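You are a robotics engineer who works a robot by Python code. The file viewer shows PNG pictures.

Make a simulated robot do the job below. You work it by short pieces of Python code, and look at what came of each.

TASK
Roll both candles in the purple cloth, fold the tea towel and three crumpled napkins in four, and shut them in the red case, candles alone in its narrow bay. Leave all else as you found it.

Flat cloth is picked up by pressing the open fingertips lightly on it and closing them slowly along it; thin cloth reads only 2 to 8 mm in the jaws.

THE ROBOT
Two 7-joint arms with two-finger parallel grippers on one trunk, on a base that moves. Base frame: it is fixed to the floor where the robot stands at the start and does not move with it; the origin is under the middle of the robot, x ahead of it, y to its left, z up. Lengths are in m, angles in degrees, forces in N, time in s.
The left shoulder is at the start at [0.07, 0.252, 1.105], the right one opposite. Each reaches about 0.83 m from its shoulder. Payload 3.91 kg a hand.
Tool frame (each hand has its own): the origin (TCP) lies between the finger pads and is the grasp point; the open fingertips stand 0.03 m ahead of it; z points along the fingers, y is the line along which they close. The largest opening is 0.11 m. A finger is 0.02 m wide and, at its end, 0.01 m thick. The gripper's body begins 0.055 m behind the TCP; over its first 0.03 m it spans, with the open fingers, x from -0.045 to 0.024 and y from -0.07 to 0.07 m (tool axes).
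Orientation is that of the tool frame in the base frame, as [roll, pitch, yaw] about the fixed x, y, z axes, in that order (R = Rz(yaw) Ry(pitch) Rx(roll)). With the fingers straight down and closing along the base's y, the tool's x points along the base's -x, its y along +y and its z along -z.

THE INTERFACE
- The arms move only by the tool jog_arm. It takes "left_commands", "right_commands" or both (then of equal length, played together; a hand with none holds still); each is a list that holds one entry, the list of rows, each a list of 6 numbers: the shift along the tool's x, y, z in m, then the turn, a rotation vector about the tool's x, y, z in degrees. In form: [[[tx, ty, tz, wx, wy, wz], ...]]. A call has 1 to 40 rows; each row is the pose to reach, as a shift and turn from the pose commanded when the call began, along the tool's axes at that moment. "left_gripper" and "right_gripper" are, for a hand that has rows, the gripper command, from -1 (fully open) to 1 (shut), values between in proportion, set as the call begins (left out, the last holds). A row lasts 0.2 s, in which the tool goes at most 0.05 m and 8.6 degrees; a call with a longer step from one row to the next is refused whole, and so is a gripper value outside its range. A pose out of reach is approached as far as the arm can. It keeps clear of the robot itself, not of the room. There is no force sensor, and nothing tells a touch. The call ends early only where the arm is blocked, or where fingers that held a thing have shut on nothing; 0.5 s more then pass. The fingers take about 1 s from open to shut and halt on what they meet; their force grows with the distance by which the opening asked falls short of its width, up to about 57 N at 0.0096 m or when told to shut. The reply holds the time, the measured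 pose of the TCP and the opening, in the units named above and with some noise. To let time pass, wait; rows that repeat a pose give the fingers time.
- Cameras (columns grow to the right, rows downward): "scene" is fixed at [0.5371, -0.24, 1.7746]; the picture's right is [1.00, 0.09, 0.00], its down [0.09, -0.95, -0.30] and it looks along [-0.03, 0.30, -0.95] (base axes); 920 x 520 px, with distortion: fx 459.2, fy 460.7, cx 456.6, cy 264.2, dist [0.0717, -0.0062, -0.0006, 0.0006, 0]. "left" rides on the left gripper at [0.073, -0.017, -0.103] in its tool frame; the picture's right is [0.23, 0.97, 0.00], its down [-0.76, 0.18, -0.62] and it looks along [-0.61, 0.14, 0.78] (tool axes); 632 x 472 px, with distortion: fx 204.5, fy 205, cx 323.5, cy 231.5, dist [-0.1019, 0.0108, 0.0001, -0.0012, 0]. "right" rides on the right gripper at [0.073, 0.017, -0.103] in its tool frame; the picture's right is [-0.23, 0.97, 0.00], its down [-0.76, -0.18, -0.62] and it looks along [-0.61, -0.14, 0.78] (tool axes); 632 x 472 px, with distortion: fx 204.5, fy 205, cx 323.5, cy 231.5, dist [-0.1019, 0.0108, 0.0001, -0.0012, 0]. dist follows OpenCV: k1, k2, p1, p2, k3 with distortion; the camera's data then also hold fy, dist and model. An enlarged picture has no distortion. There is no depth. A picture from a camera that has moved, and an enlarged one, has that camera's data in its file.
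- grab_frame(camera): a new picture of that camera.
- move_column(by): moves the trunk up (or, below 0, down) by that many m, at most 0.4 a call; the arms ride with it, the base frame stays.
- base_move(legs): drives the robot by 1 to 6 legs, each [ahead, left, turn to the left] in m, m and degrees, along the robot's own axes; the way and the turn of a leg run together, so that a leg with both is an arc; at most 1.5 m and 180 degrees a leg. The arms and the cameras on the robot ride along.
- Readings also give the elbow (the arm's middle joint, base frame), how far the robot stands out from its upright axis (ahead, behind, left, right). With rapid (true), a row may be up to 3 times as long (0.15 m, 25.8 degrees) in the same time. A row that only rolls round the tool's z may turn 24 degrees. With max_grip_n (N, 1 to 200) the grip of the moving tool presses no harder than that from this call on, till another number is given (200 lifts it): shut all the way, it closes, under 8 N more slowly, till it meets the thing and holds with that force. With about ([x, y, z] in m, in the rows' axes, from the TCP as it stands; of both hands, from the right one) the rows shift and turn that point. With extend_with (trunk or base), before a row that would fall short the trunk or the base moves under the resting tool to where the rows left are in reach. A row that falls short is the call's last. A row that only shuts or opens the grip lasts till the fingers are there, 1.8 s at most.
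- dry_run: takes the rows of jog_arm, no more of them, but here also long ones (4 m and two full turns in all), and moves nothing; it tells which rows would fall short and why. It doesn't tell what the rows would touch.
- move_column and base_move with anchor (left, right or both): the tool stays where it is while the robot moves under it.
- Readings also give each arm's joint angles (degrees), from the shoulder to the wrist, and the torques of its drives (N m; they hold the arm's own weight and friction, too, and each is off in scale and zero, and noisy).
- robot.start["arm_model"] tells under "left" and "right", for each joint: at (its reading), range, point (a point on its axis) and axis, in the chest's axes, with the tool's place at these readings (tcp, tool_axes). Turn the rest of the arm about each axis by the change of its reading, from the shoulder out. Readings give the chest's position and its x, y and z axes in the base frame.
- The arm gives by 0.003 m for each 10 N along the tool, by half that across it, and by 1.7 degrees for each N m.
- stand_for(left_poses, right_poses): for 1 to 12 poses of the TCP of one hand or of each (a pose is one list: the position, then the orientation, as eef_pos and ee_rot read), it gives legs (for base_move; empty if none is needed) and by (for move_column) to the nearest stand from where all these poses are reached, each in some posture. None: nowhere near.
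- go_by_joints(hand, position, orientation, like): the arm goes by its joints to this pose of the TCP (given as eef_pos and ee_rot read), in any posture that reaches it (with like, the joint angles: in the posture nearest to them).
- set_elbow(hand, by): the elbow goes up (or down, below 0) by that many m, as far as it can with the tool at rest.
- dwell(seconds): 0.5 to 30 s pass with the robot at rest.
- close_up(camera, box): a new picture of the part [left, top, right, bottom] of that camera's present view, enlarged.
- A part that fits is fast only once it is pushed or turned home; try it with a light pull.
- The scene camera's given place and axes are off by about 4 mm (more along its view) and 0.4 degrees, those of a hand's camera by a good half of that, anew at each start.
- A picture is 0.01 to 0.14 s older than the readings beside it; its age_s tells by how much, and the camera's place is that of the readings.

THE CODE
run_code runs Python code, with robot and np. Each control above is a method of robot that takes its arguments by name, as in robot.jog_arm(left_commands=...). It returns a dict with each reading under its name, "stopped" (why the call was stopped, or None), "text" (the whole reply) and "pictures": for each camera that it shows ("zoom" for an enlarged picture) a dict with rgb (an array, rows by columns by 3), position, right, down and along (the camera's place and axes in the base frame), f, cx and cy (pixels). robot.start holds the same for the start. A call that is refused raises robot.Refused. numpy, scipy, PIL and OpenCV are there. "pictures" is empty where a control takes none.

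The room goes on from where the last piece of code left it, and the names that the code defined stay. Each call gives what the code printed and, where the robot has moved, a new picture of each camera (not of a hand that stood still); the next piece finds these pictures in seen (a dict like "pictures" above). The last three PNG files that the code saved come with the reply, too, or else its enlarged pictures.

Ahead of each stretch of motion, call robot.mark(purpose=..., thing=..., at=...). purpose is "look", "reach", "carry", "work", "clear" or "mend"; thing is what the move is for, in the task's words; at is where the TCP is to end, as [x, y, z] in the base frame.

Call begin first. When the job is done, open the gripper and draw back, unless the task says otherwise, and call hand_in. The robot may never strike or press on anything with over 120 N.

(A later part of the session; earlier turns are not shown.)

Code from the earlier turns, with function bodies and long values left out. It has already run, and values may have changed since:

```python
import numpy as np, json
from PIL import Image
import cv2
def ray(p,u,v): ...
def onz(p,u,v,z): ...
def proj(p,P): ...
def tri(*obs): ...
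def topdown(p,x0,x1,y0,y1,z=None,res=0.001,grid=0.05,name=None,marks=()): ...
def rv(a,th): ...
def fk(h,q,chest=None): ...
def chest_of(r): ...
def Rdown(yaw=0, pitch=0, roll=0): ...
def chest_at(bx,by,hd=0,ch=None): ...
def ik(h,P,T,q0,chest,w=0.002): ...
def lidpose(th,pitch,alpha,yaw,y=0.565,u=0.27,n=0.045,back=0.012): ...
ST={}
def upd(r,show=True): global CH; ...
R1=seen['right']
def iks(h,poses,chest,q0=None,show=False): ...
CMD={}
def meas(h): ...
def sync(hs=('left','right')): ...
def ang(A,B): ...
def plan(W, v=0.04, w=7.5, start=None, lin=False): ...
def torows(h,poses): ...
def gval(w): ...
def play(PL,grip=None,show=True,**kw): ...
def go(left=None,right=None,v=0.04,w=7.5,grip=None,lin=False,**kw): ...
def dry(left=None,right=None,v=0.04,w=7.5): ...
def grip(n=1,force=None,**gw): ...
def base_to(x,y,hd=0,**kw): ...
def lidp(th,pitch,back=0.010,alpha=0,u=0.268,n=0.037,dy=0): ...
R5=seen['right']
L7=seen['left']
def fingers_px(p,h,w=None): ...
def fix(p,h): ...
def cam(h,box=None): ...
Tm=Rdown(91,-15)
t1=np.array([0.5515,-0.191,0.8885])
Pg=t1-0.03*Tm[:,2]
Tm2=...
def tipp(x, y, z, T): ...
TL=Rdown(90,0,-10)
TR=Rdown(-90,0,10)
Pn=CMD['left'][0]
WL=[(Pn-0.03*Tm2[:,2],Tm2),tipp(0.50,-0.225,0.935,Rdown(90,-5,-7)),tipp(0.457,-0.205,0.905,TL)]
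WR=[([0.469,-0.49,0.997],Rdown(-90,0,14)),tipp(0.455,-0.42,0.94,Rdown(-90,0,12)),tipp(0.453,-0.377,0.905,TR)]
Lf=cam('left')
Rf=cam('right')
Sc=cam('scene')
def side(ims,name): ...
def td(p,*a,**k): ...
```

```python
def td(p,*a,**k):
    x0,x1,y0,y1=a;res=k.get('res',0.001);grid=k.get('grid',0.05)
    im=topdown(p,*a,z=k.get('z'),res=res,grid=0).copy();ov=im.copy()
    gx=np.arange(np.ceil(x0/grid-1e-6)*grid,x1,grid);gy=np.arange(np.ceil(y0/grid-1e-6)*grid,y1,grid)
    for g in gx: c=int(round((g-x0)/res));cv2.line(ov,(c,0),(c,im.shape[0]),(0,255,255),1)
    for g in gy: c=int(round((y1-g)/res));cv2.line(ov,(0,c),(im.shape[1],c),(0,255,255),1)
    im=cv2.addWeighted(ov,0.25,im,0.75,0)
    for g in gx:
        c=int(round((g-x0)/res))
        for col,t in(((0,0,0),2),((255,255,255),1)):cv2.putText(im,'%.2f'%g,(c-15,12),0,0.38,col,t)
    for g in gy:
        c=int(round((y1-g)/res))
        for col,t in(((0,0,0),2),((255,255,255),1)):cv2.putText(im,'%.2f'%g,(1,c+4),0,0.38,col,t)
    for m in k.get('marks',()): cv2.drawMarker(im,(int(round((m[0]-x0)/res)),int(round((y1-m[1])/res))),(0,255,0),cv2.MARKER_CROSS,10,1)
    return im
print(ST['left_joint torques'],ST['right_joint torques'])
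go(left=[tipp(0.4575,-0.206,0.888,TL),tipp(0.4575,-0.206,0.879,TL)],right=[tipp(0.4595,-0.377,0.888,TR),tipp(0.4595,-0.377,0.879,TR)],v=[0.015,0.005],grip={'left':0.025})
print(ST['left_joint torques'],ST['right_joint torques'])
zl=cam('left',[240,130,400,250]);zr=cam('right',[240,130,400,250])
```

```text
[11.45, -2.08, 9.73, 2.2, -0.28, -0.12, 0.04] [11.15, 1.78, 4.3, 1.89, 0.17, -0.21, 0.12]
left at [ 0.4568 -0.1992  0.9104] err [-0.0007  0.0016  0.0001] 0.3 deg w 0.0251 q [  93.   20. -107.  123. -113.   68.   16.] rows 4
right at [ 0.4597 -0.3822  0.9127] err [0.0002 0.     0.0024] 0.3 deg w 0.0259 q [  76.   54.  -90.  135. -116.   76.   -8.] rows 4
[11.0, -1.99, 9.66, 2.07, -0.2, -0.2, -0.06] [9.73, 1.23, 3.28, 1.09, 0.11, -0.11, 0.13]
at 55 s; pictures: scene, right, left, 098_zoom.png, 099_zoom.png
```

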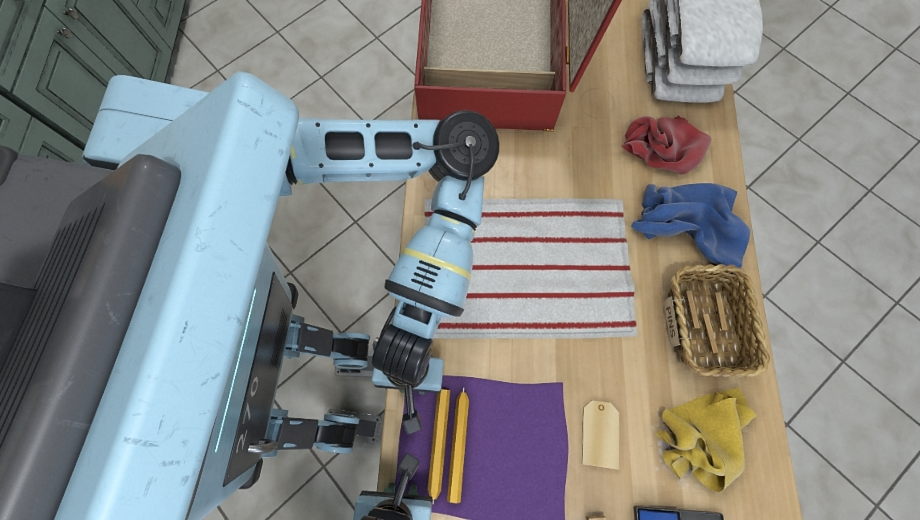

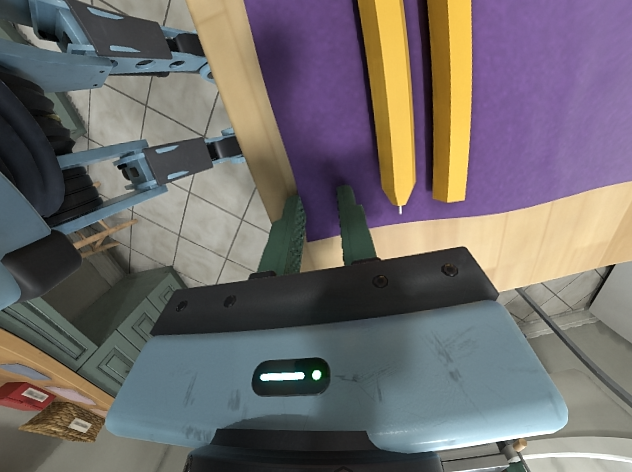

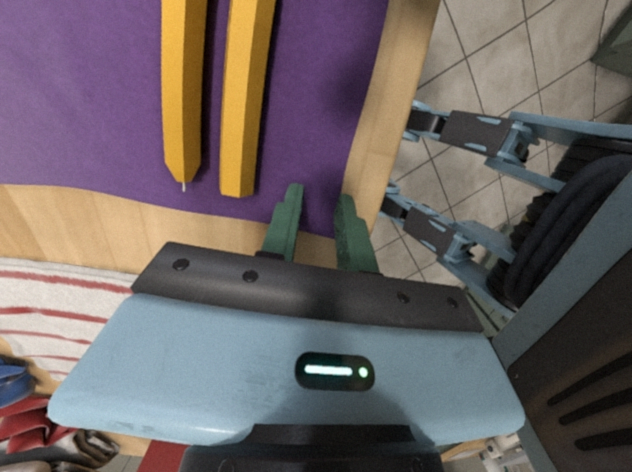

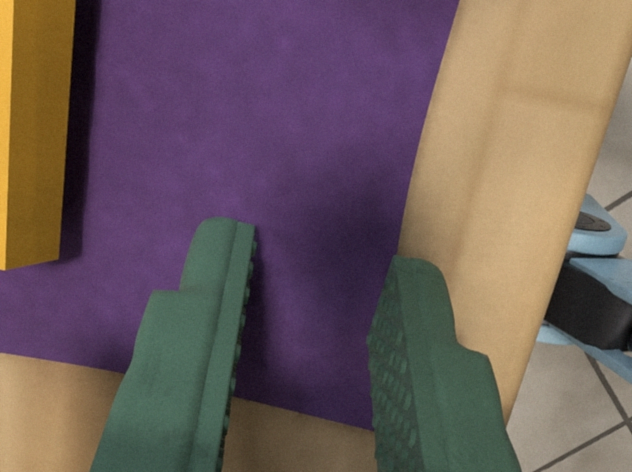

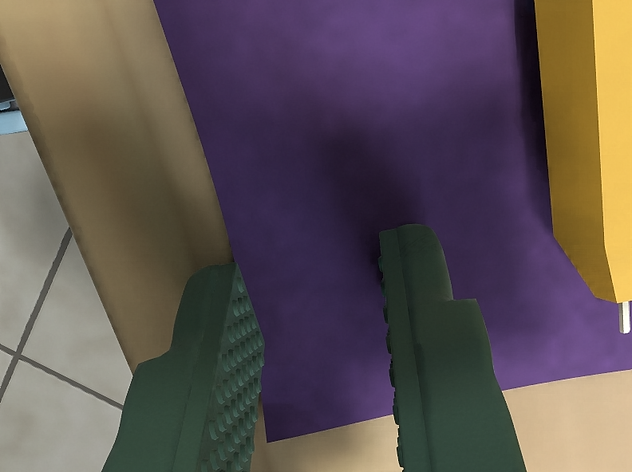

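```python
go(left=[tipp(0.460,-0.206,0.8755,TL)],v=0.005)
print(ST['left_joint torques'])
e=meas('left')[0][2]-CMD['left'][0][2]
if e<0.001:
    go(left=[tipp(0.460,-0.206,0.873,TL)],v=0.005);print(ST['left_joint torques']);e=meas('left')[0][2]-CMD['left'][0][2]
if e>=0.001:
    t0=ST['clock'];grip(left=0,right=0,force=7);print(ST['clock']-t0)
    zl=cam('left',[240,130,400,250]);zr=cam('right',[240,130,400,250])
```

```text
left at [ 0.4578 -0.1999  0.9102] err [-0.0022  0.0009  0.0034] 0.4 deg w 0.0251 q [  93.   20. -107.  122. -113.   68.   16.] rows 1
[10.24, -0.78, 7.5, 0.65, -0.42, -0.04, -0.09]
left at [ 0.4598 -0.2001  0.9103] err [-0.0002  0.0007  0.0035] 0.5 deg w 0.0024 q [  93.   20. -107.  122. -112.   68.   15.] rows 1
right at [ 0.4597 -0.3817  0.9128] err [0.0002 0.0005 0.0025] 0.2 deg w 0.0022 q [  76.   54.  -90.  135. -116.   76.   -7.] rows 1
2.1999999999999957
at 58 s; pictures: scene, right, left, 103_zoom.png, 104_zoom.png
```

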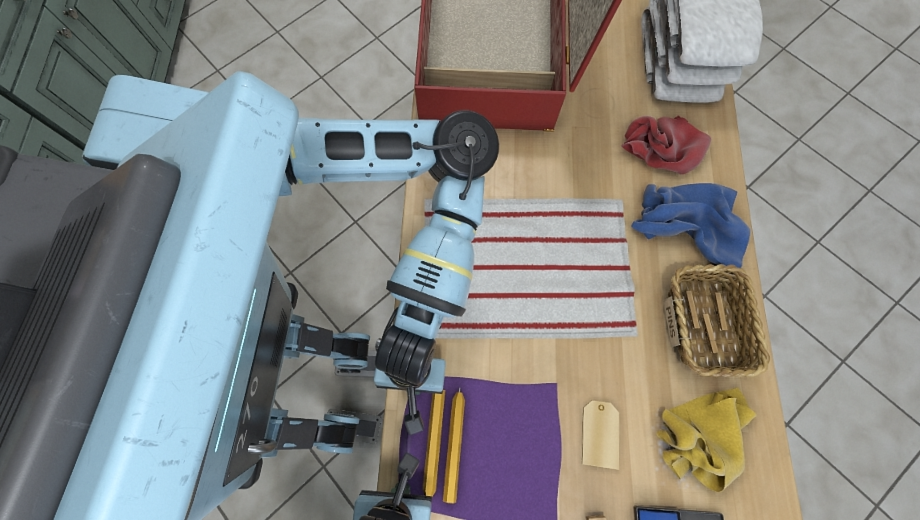

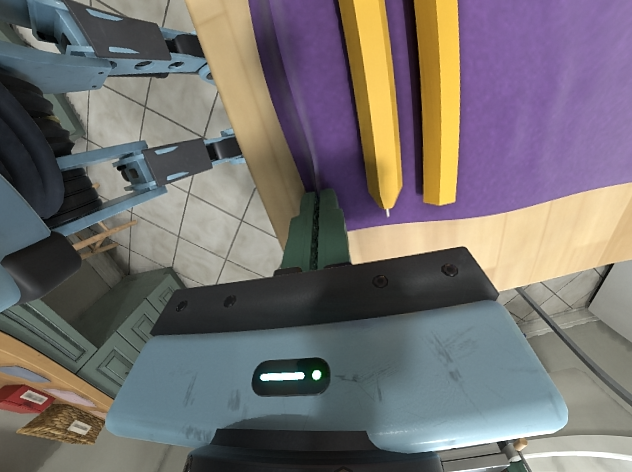

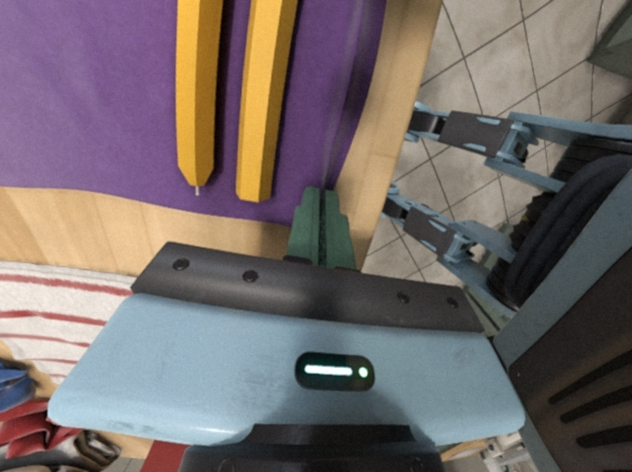

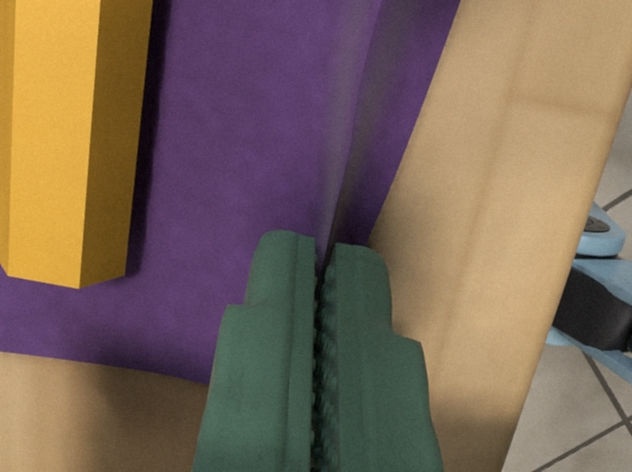

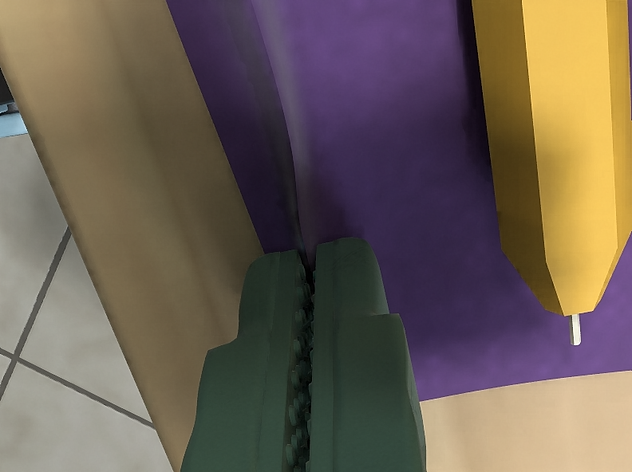

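```python
def two(path,yl,yr,roll=10):
    return dict(left=[tipp(x,yl,z-0.002,Rdown(90,p,-roll)) for x,z,p in path],right=[tipp(x,yr,z,Rdown(-90,p,roll)) for x,z,p in path])
robot.mark(purpose='work',thing='purple cloth',at=[0.57,-0.29,0.94])
W=two([(0.464,0.897,0),(0.478,0.918,-4),(0.50,0.929,-10),(0.52,0.929,-16)],-0.206,-0.377)
if dry(**W): go(**W,v=0.012,max_grip_n=25)
```

```text
dry 4 rows: every row is in reach
left at [ 0.5277 -0.1999  0.9577] err [-0.0004  0.0009  0.0006] 0.2 deg w 0.0022 q [ 96.  21. -98. 103. -82.  73.  -9.] rows 9
right at [ 0.5277 -0.3821  0.9598] err [-0.0004  0.0001  0.0007] 0.2 deg w 0.0019 q [ 85.  47. -84. 115. -87.  85. -22.] rows 9
at 60 s; pictures: scene, right, left
```

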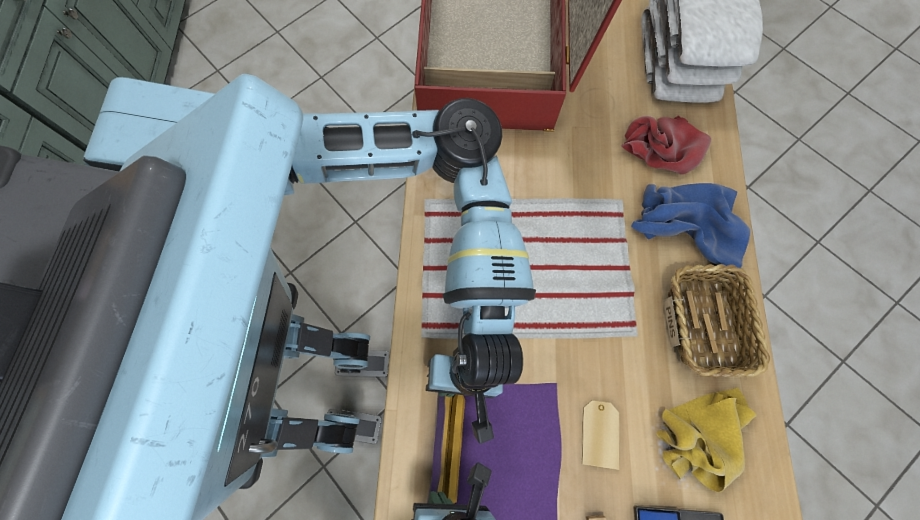

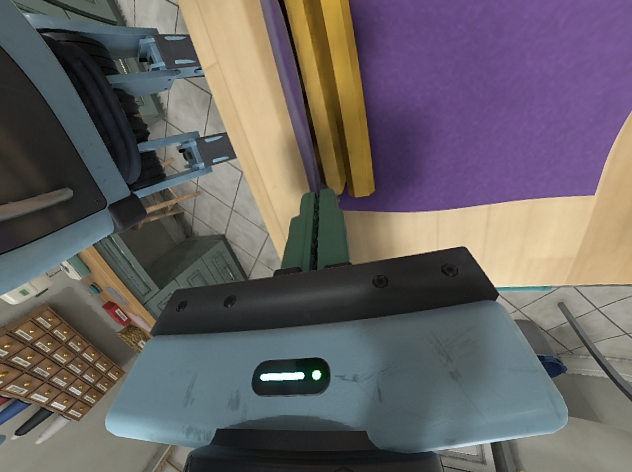

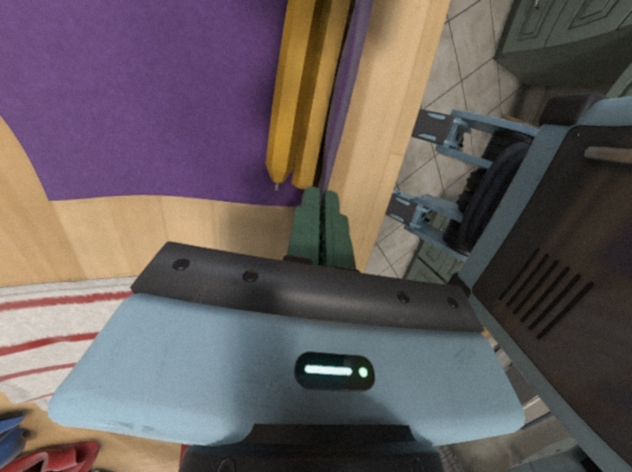

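```python
W=two([(0.54,0.923,-24),(0.555,0.914,-31),(0.564,0.906,-35)],-0.206,-0.377)
if dry(**W): go(**W,v=0.01)
zl=cam('left',[220,0,420,260]);zr=cam('right',[220,0,420,260])
```

```text
dry 4 rows: every row is in reach
left at [ 0.5802 -0.1995  0.9301] err [-0.0007  0.0013  0.0005] 0.2 deg w 0.0022 q [ 89.  12. -95.  72. -65.  87. -30.] rows 7
right at [ 0.5808 -0.3826  0.9322] err [-0.0001 -0.0004  0.0006] 0.3 deg w 0.0019 q [ 83.  35. -84.  84. -73.  97. -37.] rows 7
at 62 s; pictures: scene, right, left, 111_zoom.png, 112_zoom.png
```

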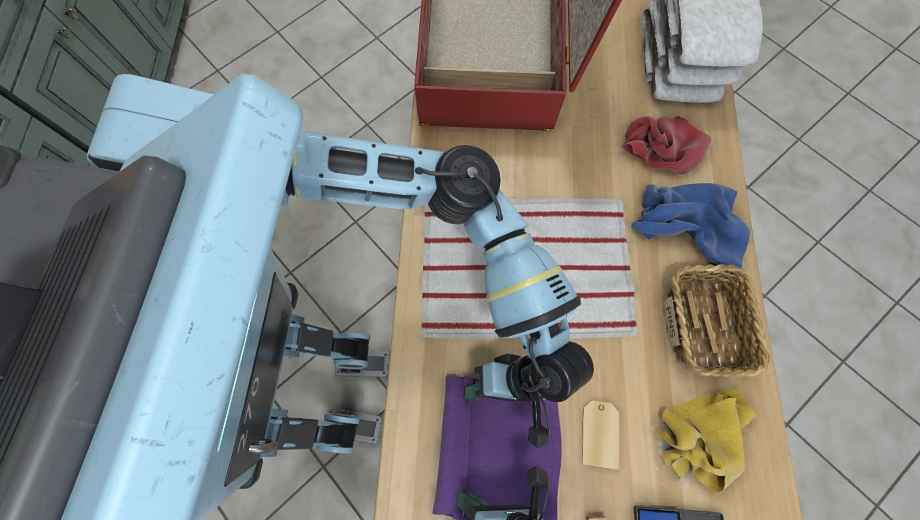

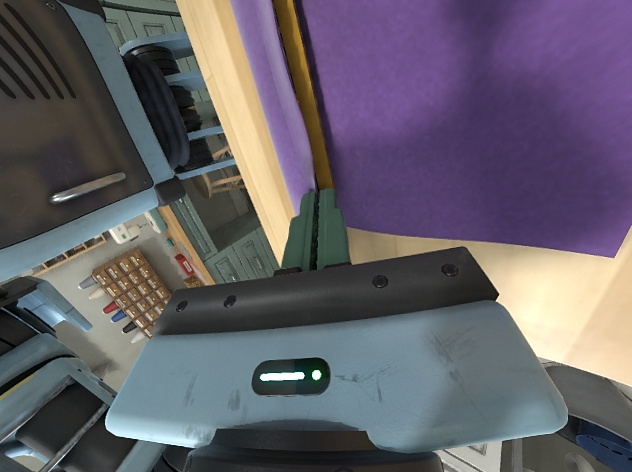

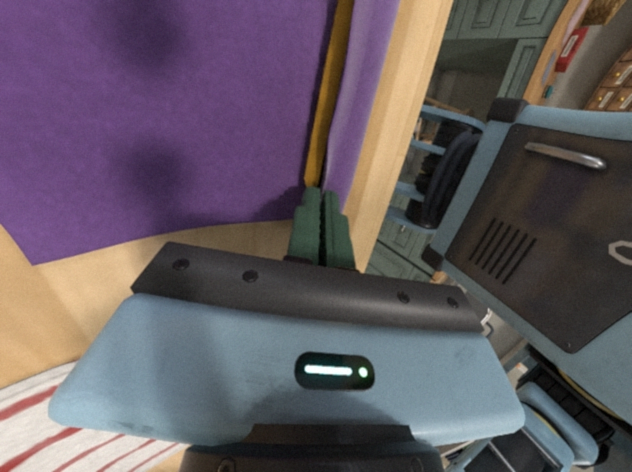

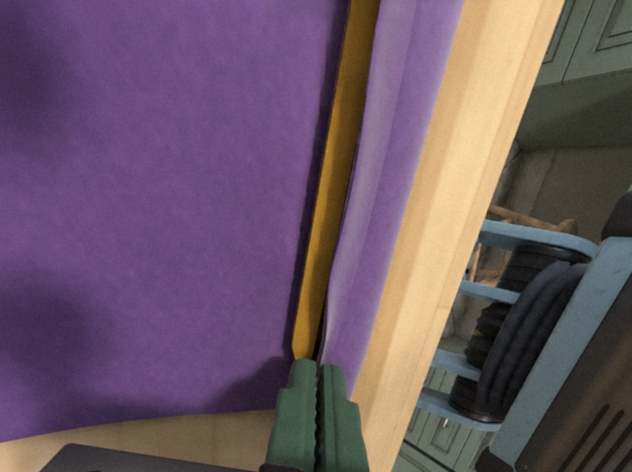

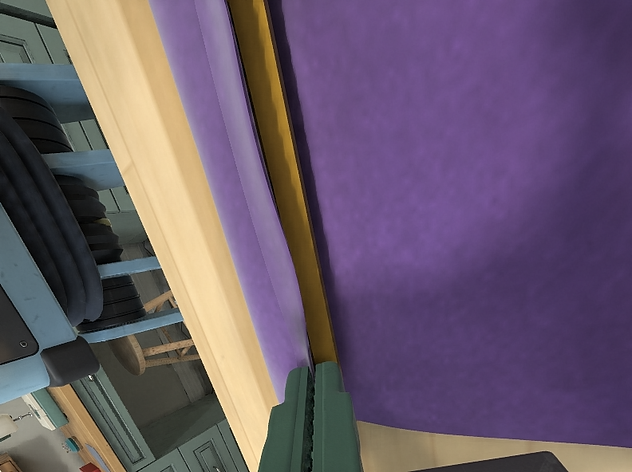

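```python
robot.mark(purpose='clear',thing='purple cloth',at=[0.62,-0.29,0.95])
grip(left=0.016,right=0.016,force=200)
W=two([(0.578,0.903,-33),(0.60,0.91,-22),(0.66,0.925,-3),(0.70,0.91,0)],-0.204,-0.372)
robot.mark(purpose='reach',thing='purple cloth',at=[0.705,-0.29,0.91])
if dry(**W): go(**W,v=[0.01,0.02,0.03,0.02],grip={'left':0.025,'right':0.025})
Lf=cam('left');Rf=cam('right');Sc=cam('scene')
side([td(p,0.48,0.84,-0.46,-0.14,z=0.88,res=0.0008,grid=0.04) for p in(Lf,Rf,Sc)],'a.png')
```

```text
left at [ 0.5802 -0.1996  0.9301] err [-0.0007  0.0012  0.0005] 0.2 deg w 0.0162 q [ 89.  12. -95.  72. -65.  87. -30.] rows 1
right at [ 0.5807 -0.3826  0.9322] err [-0.0002 -0.0004  0.0006] 0.4 deg w 0.0159 q [ 83.  35. -84.  84. -73.  97. -37.] rows 1
dry 6 rows: every row is in reach
left at [ 0.6996 -0.1979  0.9394] err [-0.0004  0.0009  0.0001] 0.2 deg w 0.0251 q [ 97.  12. -99.  72. -88.  69. -31.] rows 9
right at [ 0.7    -0.3771  0.9421] err [0.     0.0001 0.0008] 0.3 deg w 0.0251 q [ 88.  34. -85.  84. -96.  78. -41.] rows 9
at 65 s; pictures: scene, right, left, a.png
```

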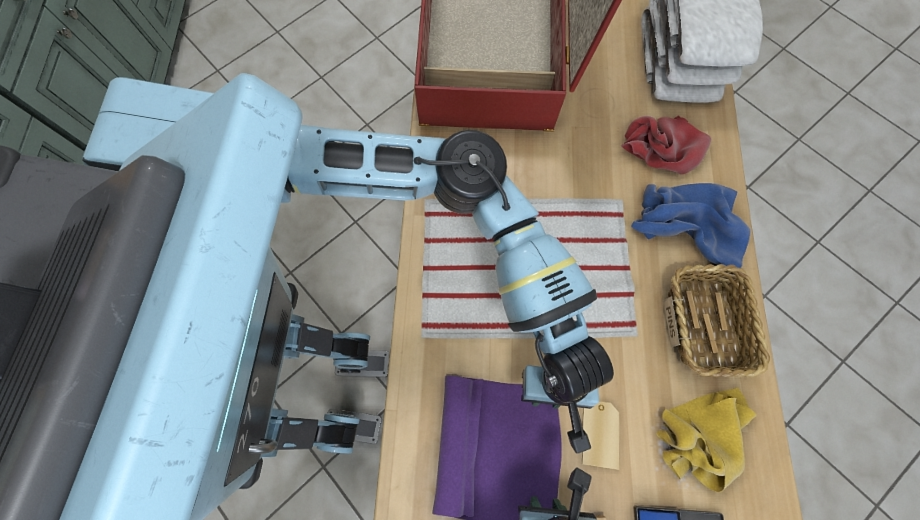

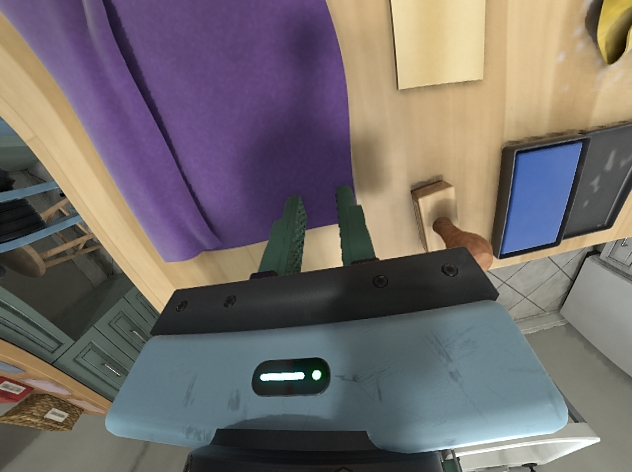

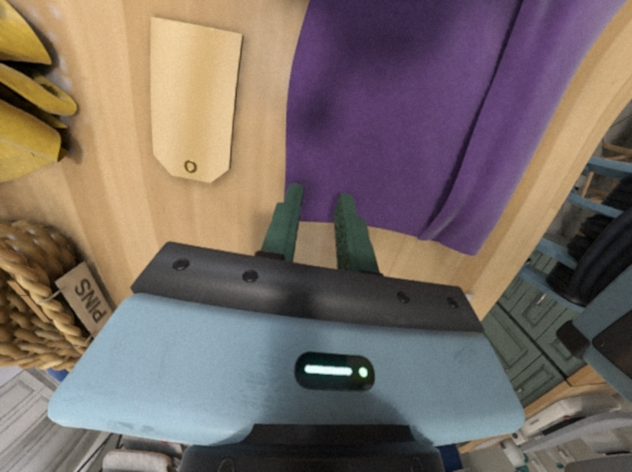

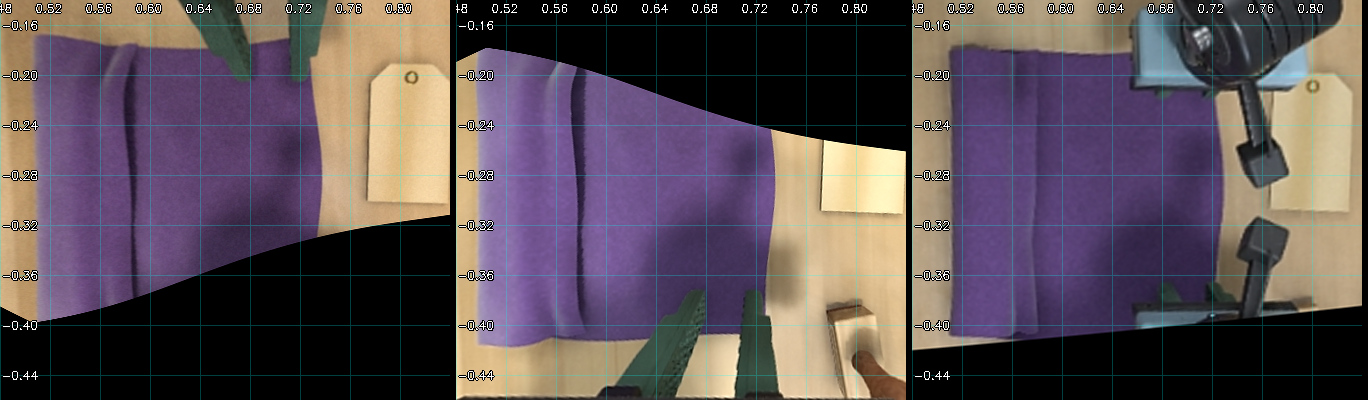

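```python
print('knob',tri((fix(R5,'right'),550,255),(Rf,476,253)))
print('edge L',onz(Lf,286,165,0.879),onz(Lf,287,200,0.879),'R',onz(Rf,351,150,0.881),onz(Rf,354,190,0.881))
z1_=cam('right',[60,60,300,280]);z2_=cam('left',[380,60,600,270]);z3_=cam('scene',[410,360,590,520])
```

```text
knob (array([ 0.8011, -0.4177,  0.9411]), [0.0011, 0.0011])
edge L [ 0.73   -0.2177  0.879 ] [ 0.7246 -0.1877  0.879 ] R [ 0.7299 -0.3441  0.881 ] [ 0.7269 -0.3776  0.881 ]
at 65 s; pictures: 121_zoom.png, 122_zoom.png, 123_zoom.png
```

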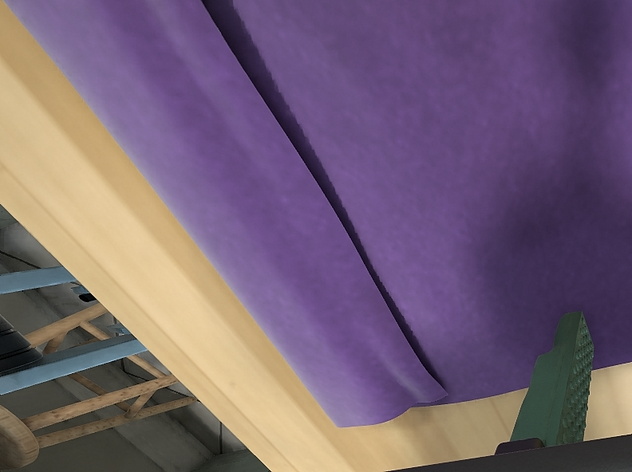

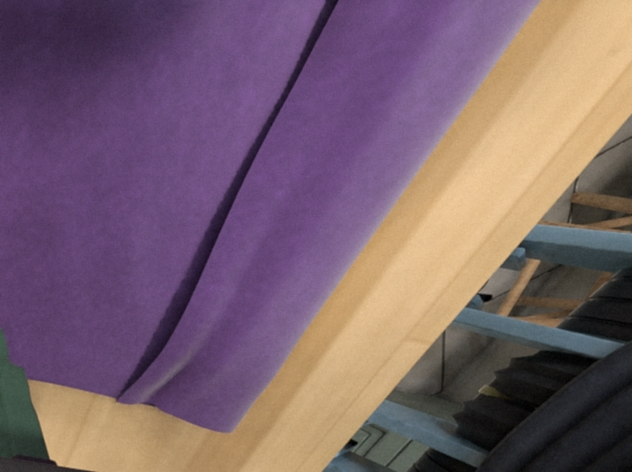

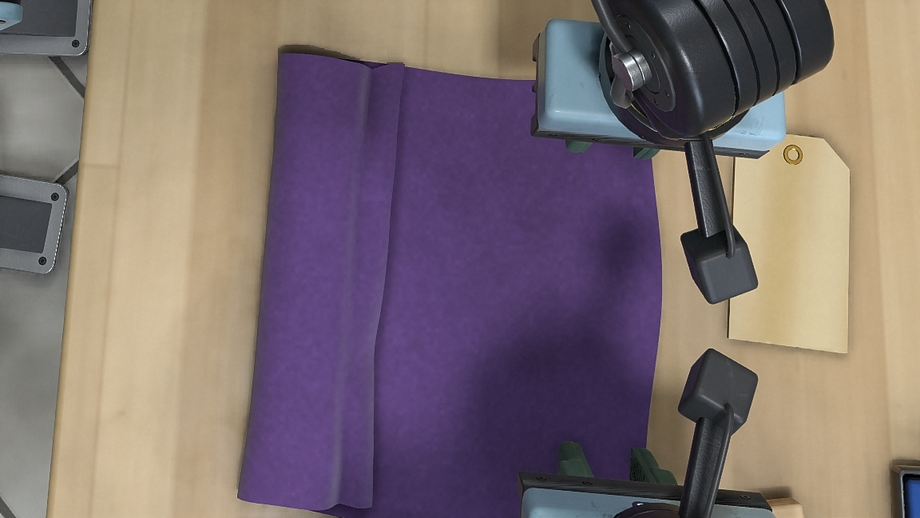

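```python
ZH={'left':0.879,'right':0.8812}
def press(tg,depth=0.002,v=0.006):
    # tg: {hand:(x,y,T)}; set the open tips on the cloth with a light give
    go(**{h:[tipp(x,y,ZH[h]+0.006,T),tipp(x,y,ZH[h]-depth,T)] for h,(x,y,T) in tg.items()},v=[0.02,v],show=False)
    for k in range(3):
        e={h:meas(h)[0][2]-CMD[h][0][2] for h in tg};print('give',{h:round(x,4) for h,x in e.items()})
        low={h:[(CMD[h][0]-[0,0,0.002],CMD[h][1])] for h in tg if e[h]<0.0011}
        if not low: break
        go(**low,v=v,show=False)
    for h in tg:
        P,T=meas(h);print(h,'tips',(P+0.03*T[:,2]).round(4),'low corner z %.4f'%((P+0.03*T[:,2])[2]-0.01*abs(T[2,0])))
press({'left':(0.7125,-0.204,TL),'right':(0.7125,-0.372,TR)})
grip(left=0,right=0,force=7)
```

```text
give {'left': np.float64(0.0033), 'right': np.float64(0.0034)}
left tips [ 0.7122 -0.203   0.8821] low corner z 0.8803
right tips [ 0.7124 -0.3722  0.8843] low corner z 0.8826
left at [ 0.7116 -0.1985  0.912 ] err [-0.0009  0.0003  0.0037] 0.5 deg w 0.0019 q [  94.   10. -100.   66.  -88.   67.  -35.] rows 1
right at [ 0.7124 -0.3765  0.9139] err [-0.0001  0.0007  0.0034] 0.4 deg w 0.0022 q [ 86.  32. -85.  78. -97.  75. -44.] rows 1
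at 68 s; pictures: scene, right, left
```

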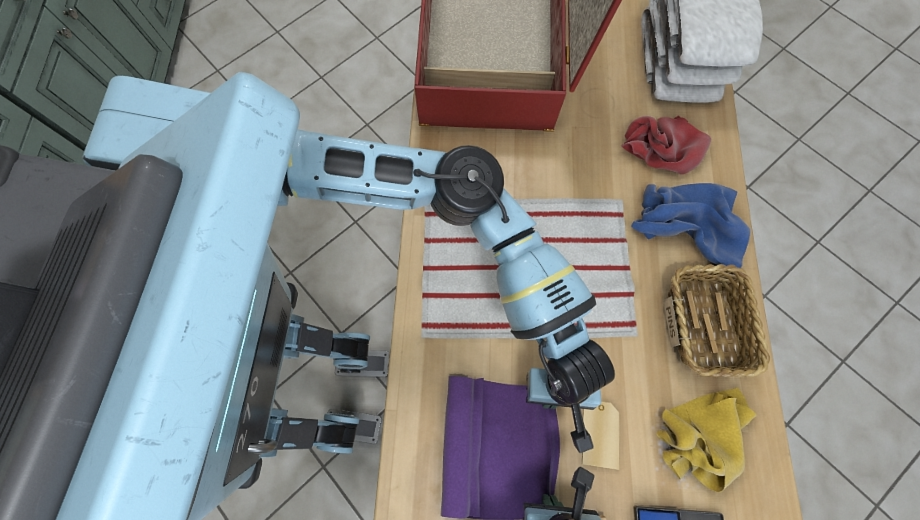

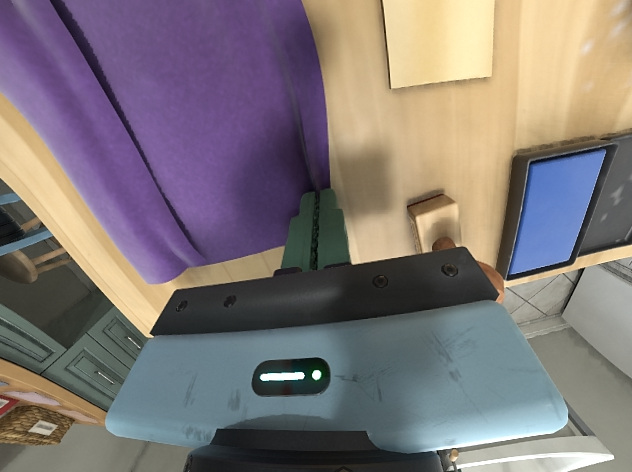

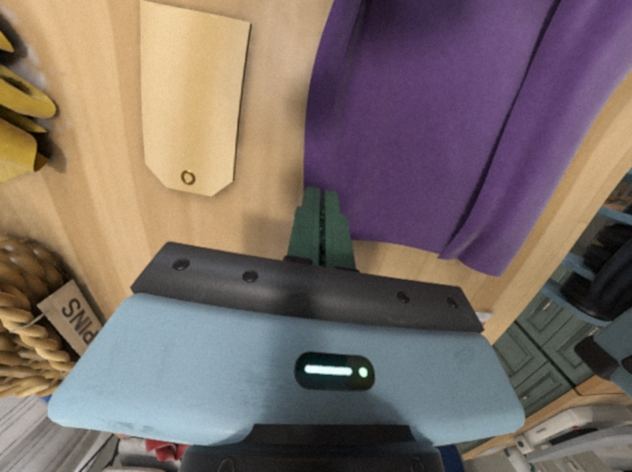

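```python
robot.mark(purpose='work',thing='purple cloth',at=[0.445,-0.29,0.92])
W=two([(0.705,0.905,0),(0.68,0.95,3),(0.63,0.99,8),(0.565,0.995,14),(0.505,0.962,20),(0.468,0.917,25),(0.452,0.894,27)],-0.204,-0.372)
if dry(**W): go(**W,v=[0.015,0.025,0.03,0.03,0.025,0.018,0.012],max_grip_n=25)
z1_=cam('right',[220,0,520,270]);z2_=cam('left',[120,0,420,270]);z3_=cam('scene',[380,350,560,520])
```

```text
dry 10 rows: right hand would fall short: row 8, 9, 10 (row 8: joint 4 at its end (1 is at the shoulder); short by 0.038 m and 3.0 degrees; no clear posture reaches the last pose from here; it does with the base -0.071 m ahead and 0.071 to the left; it does with the tool turned by [-2.0, 30.0, 5.0] degrees about the base axes; with extend_with the robot looks for a place from which the rows are in reach)
at 68 s; pictures: scene, 128_zoom.png, 129_zoom.png, 130_zoom.png
```

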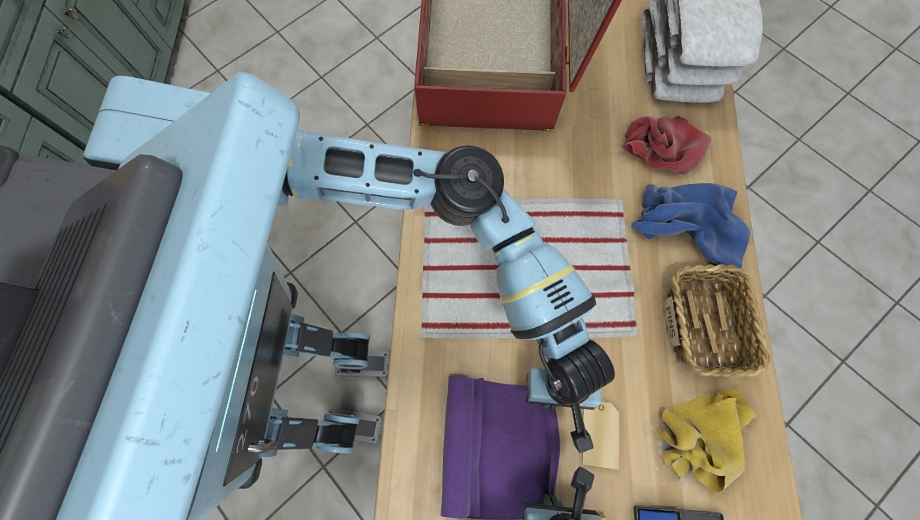

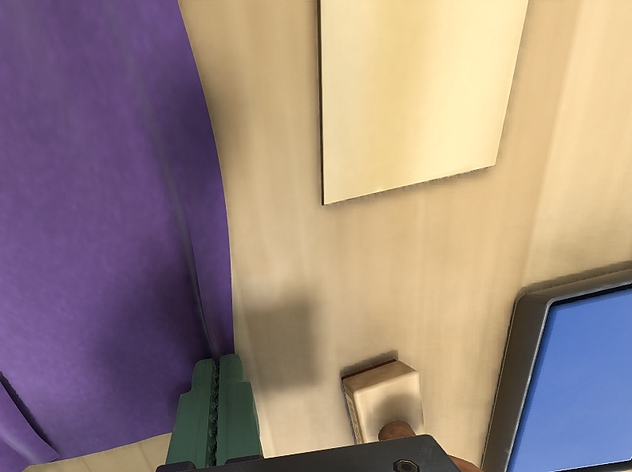

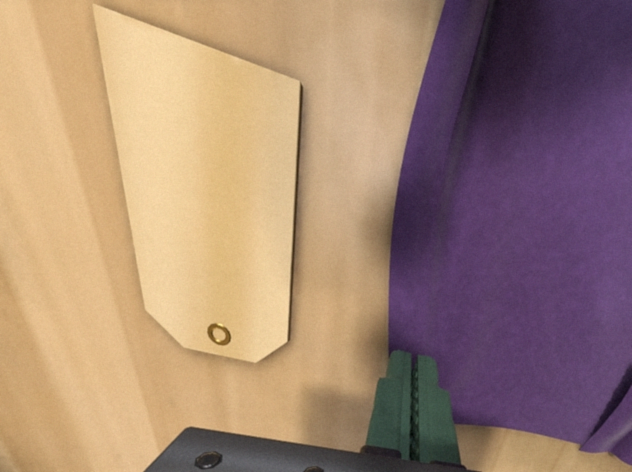

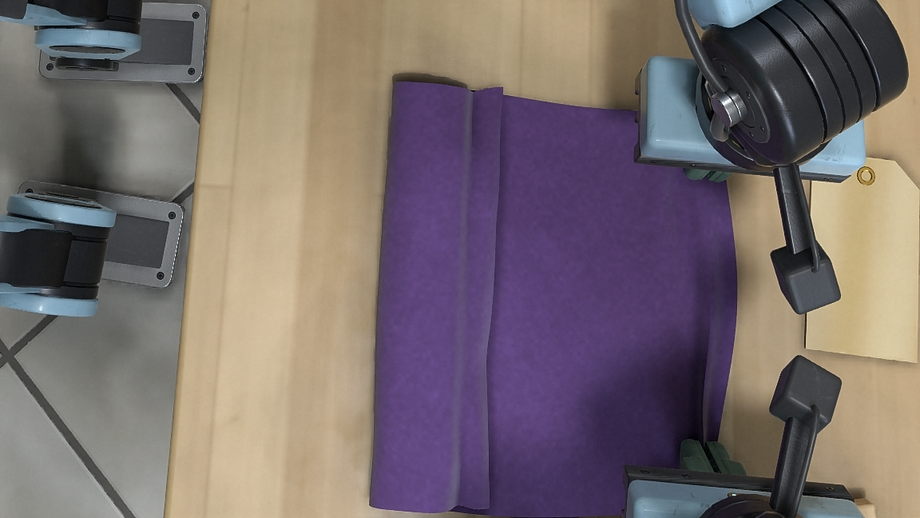

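```python
for pe in(10,6,3,0):
    W=two([(0.705,0.905,0),(0.68,0.95,1),(0.63,0.99,2),(0.565,0.995,3),(0.505,0.962,pe*.8),(0.468,0.917,pe),(0.452,0.892,pe)],-0.204,-0.372)
    if dry(**W):
        go(**W,v=[0.015,0.025,0.03,0.03,0.025,0.018,0.012],max_grip_n=25);print(pe);break
z1_=cam('right',[220,0,520,270]);z2_=cam('left',[120,0,420,270]);z3_=cam('scene',[380,350,560,520])
```

```text
dry 10 rows: every row is in reach
!! stopped in row 14 (left hand): the held thing left the tool; the commanded pose is now the measured one ["left joints allow a turn about the tool's z of: [210.0, -180.0]", "right joints allow a turn about the tool's z of: [190.0, -190.0]", 'stopped in row 14 (left hand): the held thing left the tool; the commanded pose is now the measured one']
left at [ 0.4799 -0.1974  0.97  ] err [0.033  0.0014 0.0492] 1.0 deg w 0.0 q [ 103.   20. -105.  128. -112.   72.   21.] rows 18
right at [ 0.4806 -0.3769  0.9723] err [0.0337 0.0003 0.0495] 0.9 deg w 0.0022 q [  85.   54.  -88.  141. -116.   80.   -3.] rows 18
10
at 71 s; pictures: scene, right, left, 134_zoom.png, 135_zoom.png, 136_zoom.png
```

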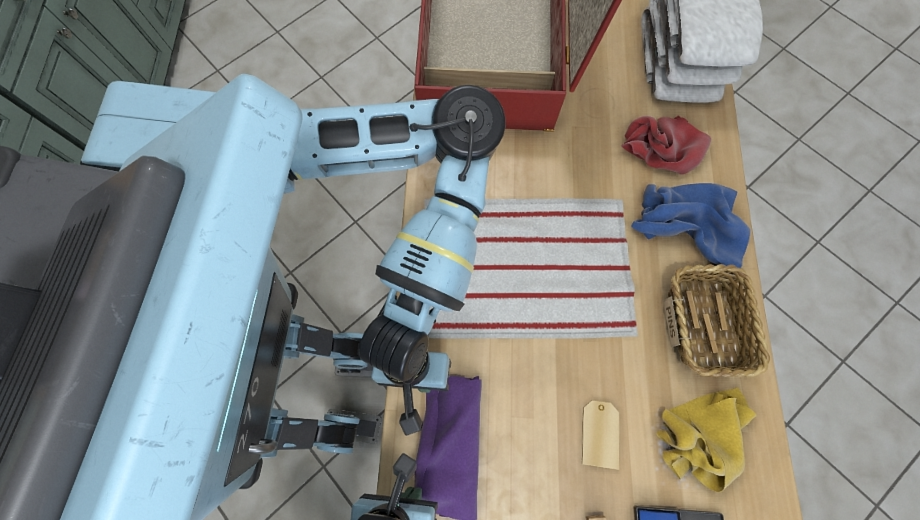

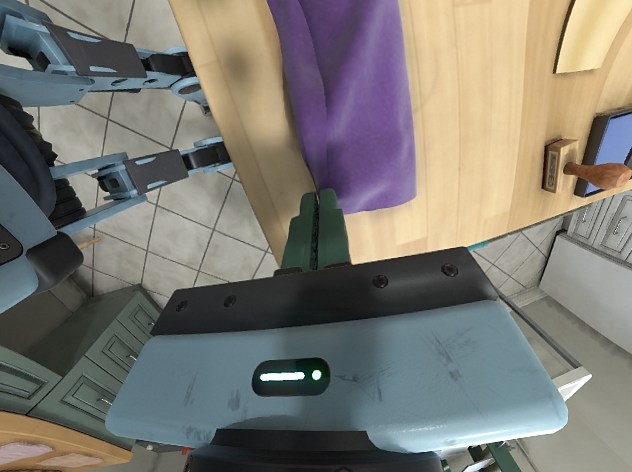

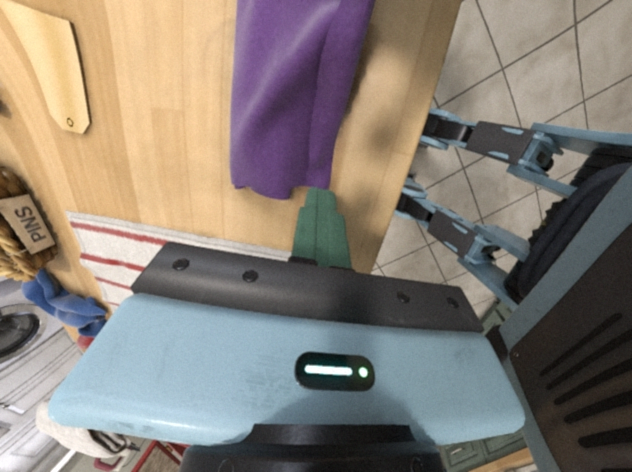

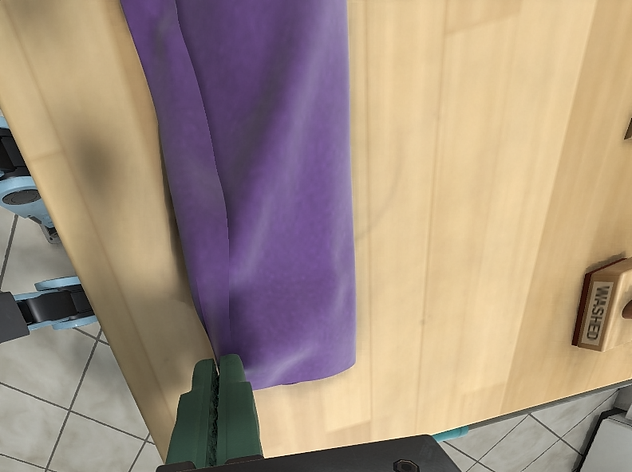

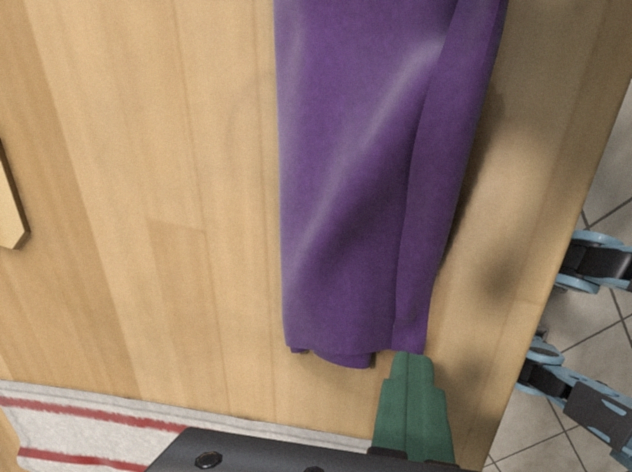

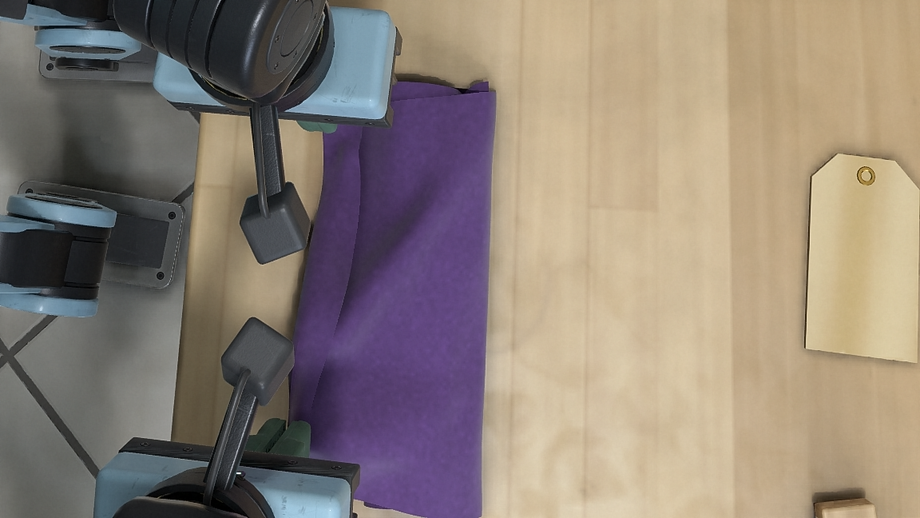

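```python
def play(PL,grip=None,show=True,**kw):
    hs=list(PL);N=len(PL[hs[0]]);i=0
    while i<N:
        j=min(N,i+40);a={h+'_commands':[torows(h,PL[h][i:j])] for h in hs}
        if grip and i==0:
            for h,wd in grip.items(): a[h+'_gripper']=gval(wd)
        r=robot.jog_arm(**a,**kw);upd(r,False)
        for h in hs: CMD[h]=PL[h][j-1]
        i=j
        if r['stopped'] or 'short' in r['text']:
            print('!!',r['stopped'],[l for l in r['text'].split('\n') if not l.startswith(('left_','right_','chest','clock','trunk','robot x','stands'))]);sync(hs);ST['halt']=True;break
        ST['halt']=False
    if show:
        for h in hs:
            P,T=meas(h);print(h,'at',P,'err',(P-CMD[h][0]).round(4),'%.1f deg'%ang(T,CMD[h][1]),'w',ST[h+'_width'],'q',np.round(ST[h+'_joint angles']),'rows',N)
    return r
sync()
robot.mark(purpose='mend',thing='purple cloth',at=[0.447,-0.29,0.91])
TL5=Rdown(90,3,-10);TR5=Rdown(-90,10,10)
WL=[tipp(0.499,-0.207,0.90,TL5),tipp(0.501,-0.208,0.8795,TL5),tipp(0.475,-0.207,0.8785,TL5),tipp(0.448,-0.206,0.8783,TL5)]
WR=[tipp(0.482,-0.372,0.93,TR5),tipp(0.478,-0.372,0.924,TR5),tipp(0.468,-0.372,0.908,TR5),tipp(0.458,-0.372,0.892,TR5)]
if dry(left=WL,right=WR): go(left=WL,right=WR,v=[0.02,0.01,0.01,0.01],lin=True)
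z1_=cam('right',[220,0,520,270]);z2_=cam('left',[120,0,420,270]);z3_=cam('scene',[380,350,560,520])
```

```text
dry 4 rows: every row is in reach
left at [ 0.4474 -0.2011  0.9114] err [ 0.0009 -0.0003  0.0019] 0.4 deg w 0.0 q [  95.   19. -110.  126. -117.   69.   22.] rows 11
right at [ 0.4526 -0.3764  0.9232] err [-0.0003  0.0008  0.0004] 0.3 deg w 0.0022 q [  77.   54.  -93.  143. -129.   78.    0.] rows 11
at 74 s; pictures: scene, right, left, 140_zoom.png, 141_zoom.png, 142_zoom.png
```

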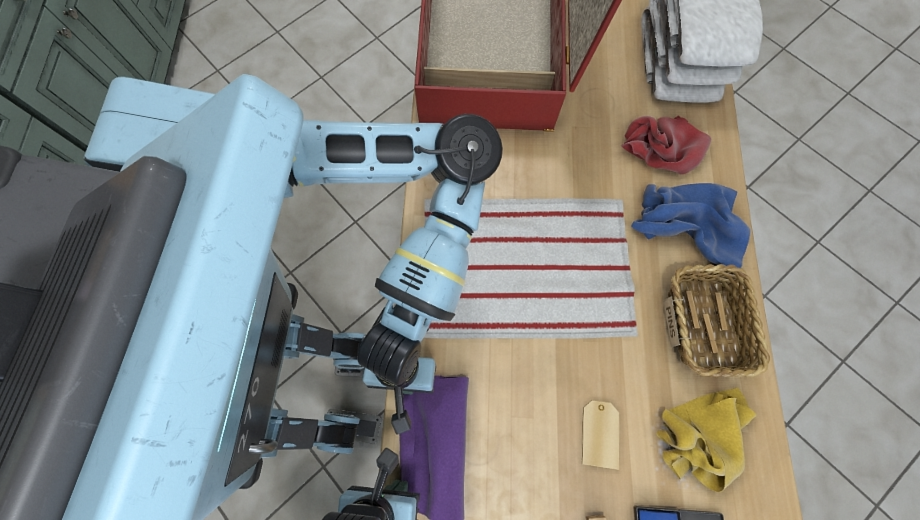

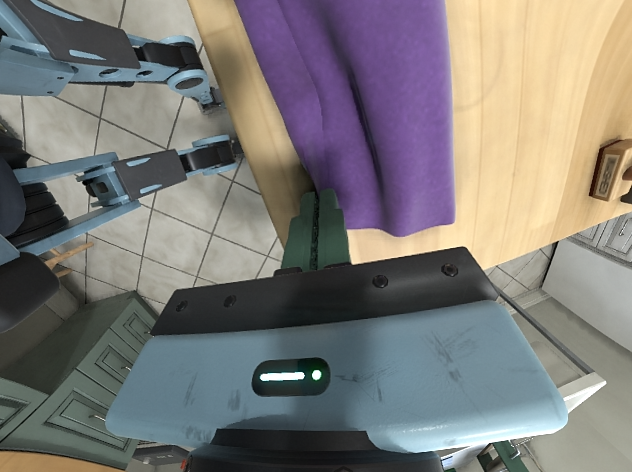

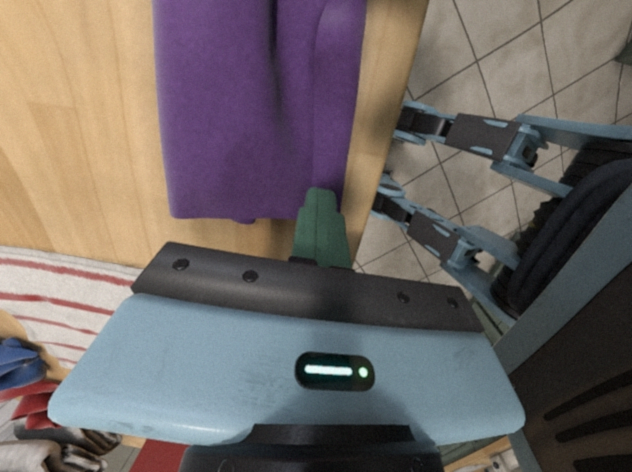

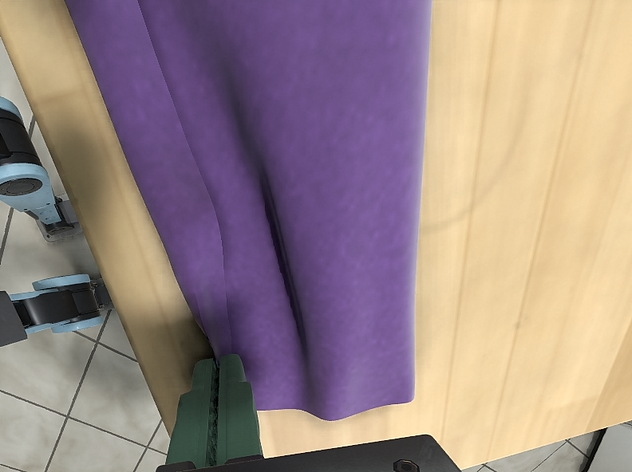

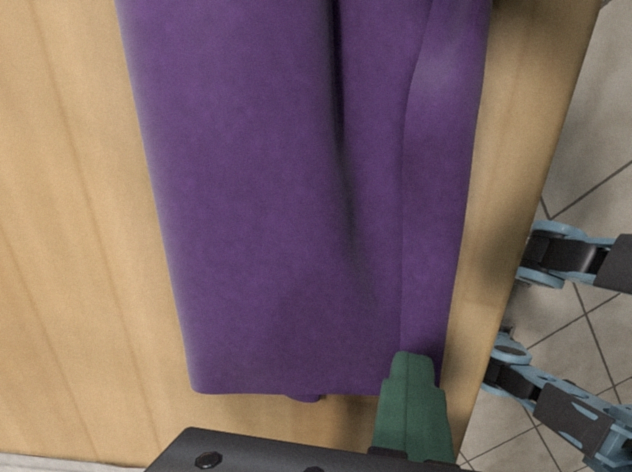

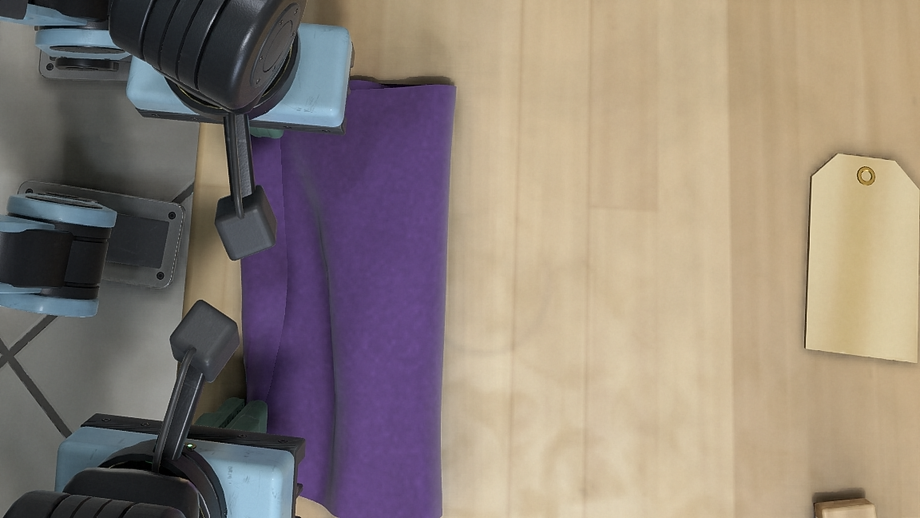

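```python
robot.mark(purpose='clear',thing='purple cloth',at=[0.50,-0.50,1.0])
grip(right=0.02,force=200)
Tv=Rdown(90)
WL=[tipp(0.452,-0.206,0.905,TL5),tipp(0.49,-0.235,0.935,Rdown(90,1,-5)),tipp(0.531,-0.291,0.925,Tv)]
WR=[tipp(0.455,-0.376,0.915,TR5),tipp(0.48,-0.45,0.95,Rdown(-90,5,12)),tipp(0.50,-0.50,0.97,Rdown(-90,0,15))]
robot.mark(purpose='reach',thing='purple cloth',at=[0.531,-0.291,0.913])
if dry(left=WL,right=WR):
    go(left=WL[:1],right=WR[:1],v=0.02,show=False)
    go(left=WL[1:],right=WR[1:],v=0.03,grip={'left':0.088})
Lf=cam('left');Sc=cam('scene')
side([td(p,0.40,0.64,-0.46,-0.14,z=0.89,res=0.0006,grid=0.02) for p in(Lf,Sc)],'a.png')
```

```text
right at [ 0.4526 -0.3764  0.9233] err [-0.0003  0.0008  0.0005] 0.3 deg w 0.02 q [  77.   54.  -93.  143. -129.   78.    0.] rows 1
dry 6 rows: right hand would fall short: row 1 (row 1: joint 4 at its end (1 is at the shoulder); short by 0.016 m and 0.0 degrees; another posture of the arm reaches the last pose; with extend_with the robot looks for a place from which the rows are in reach)
at 75 s; pictures: scene, right, a.png
```

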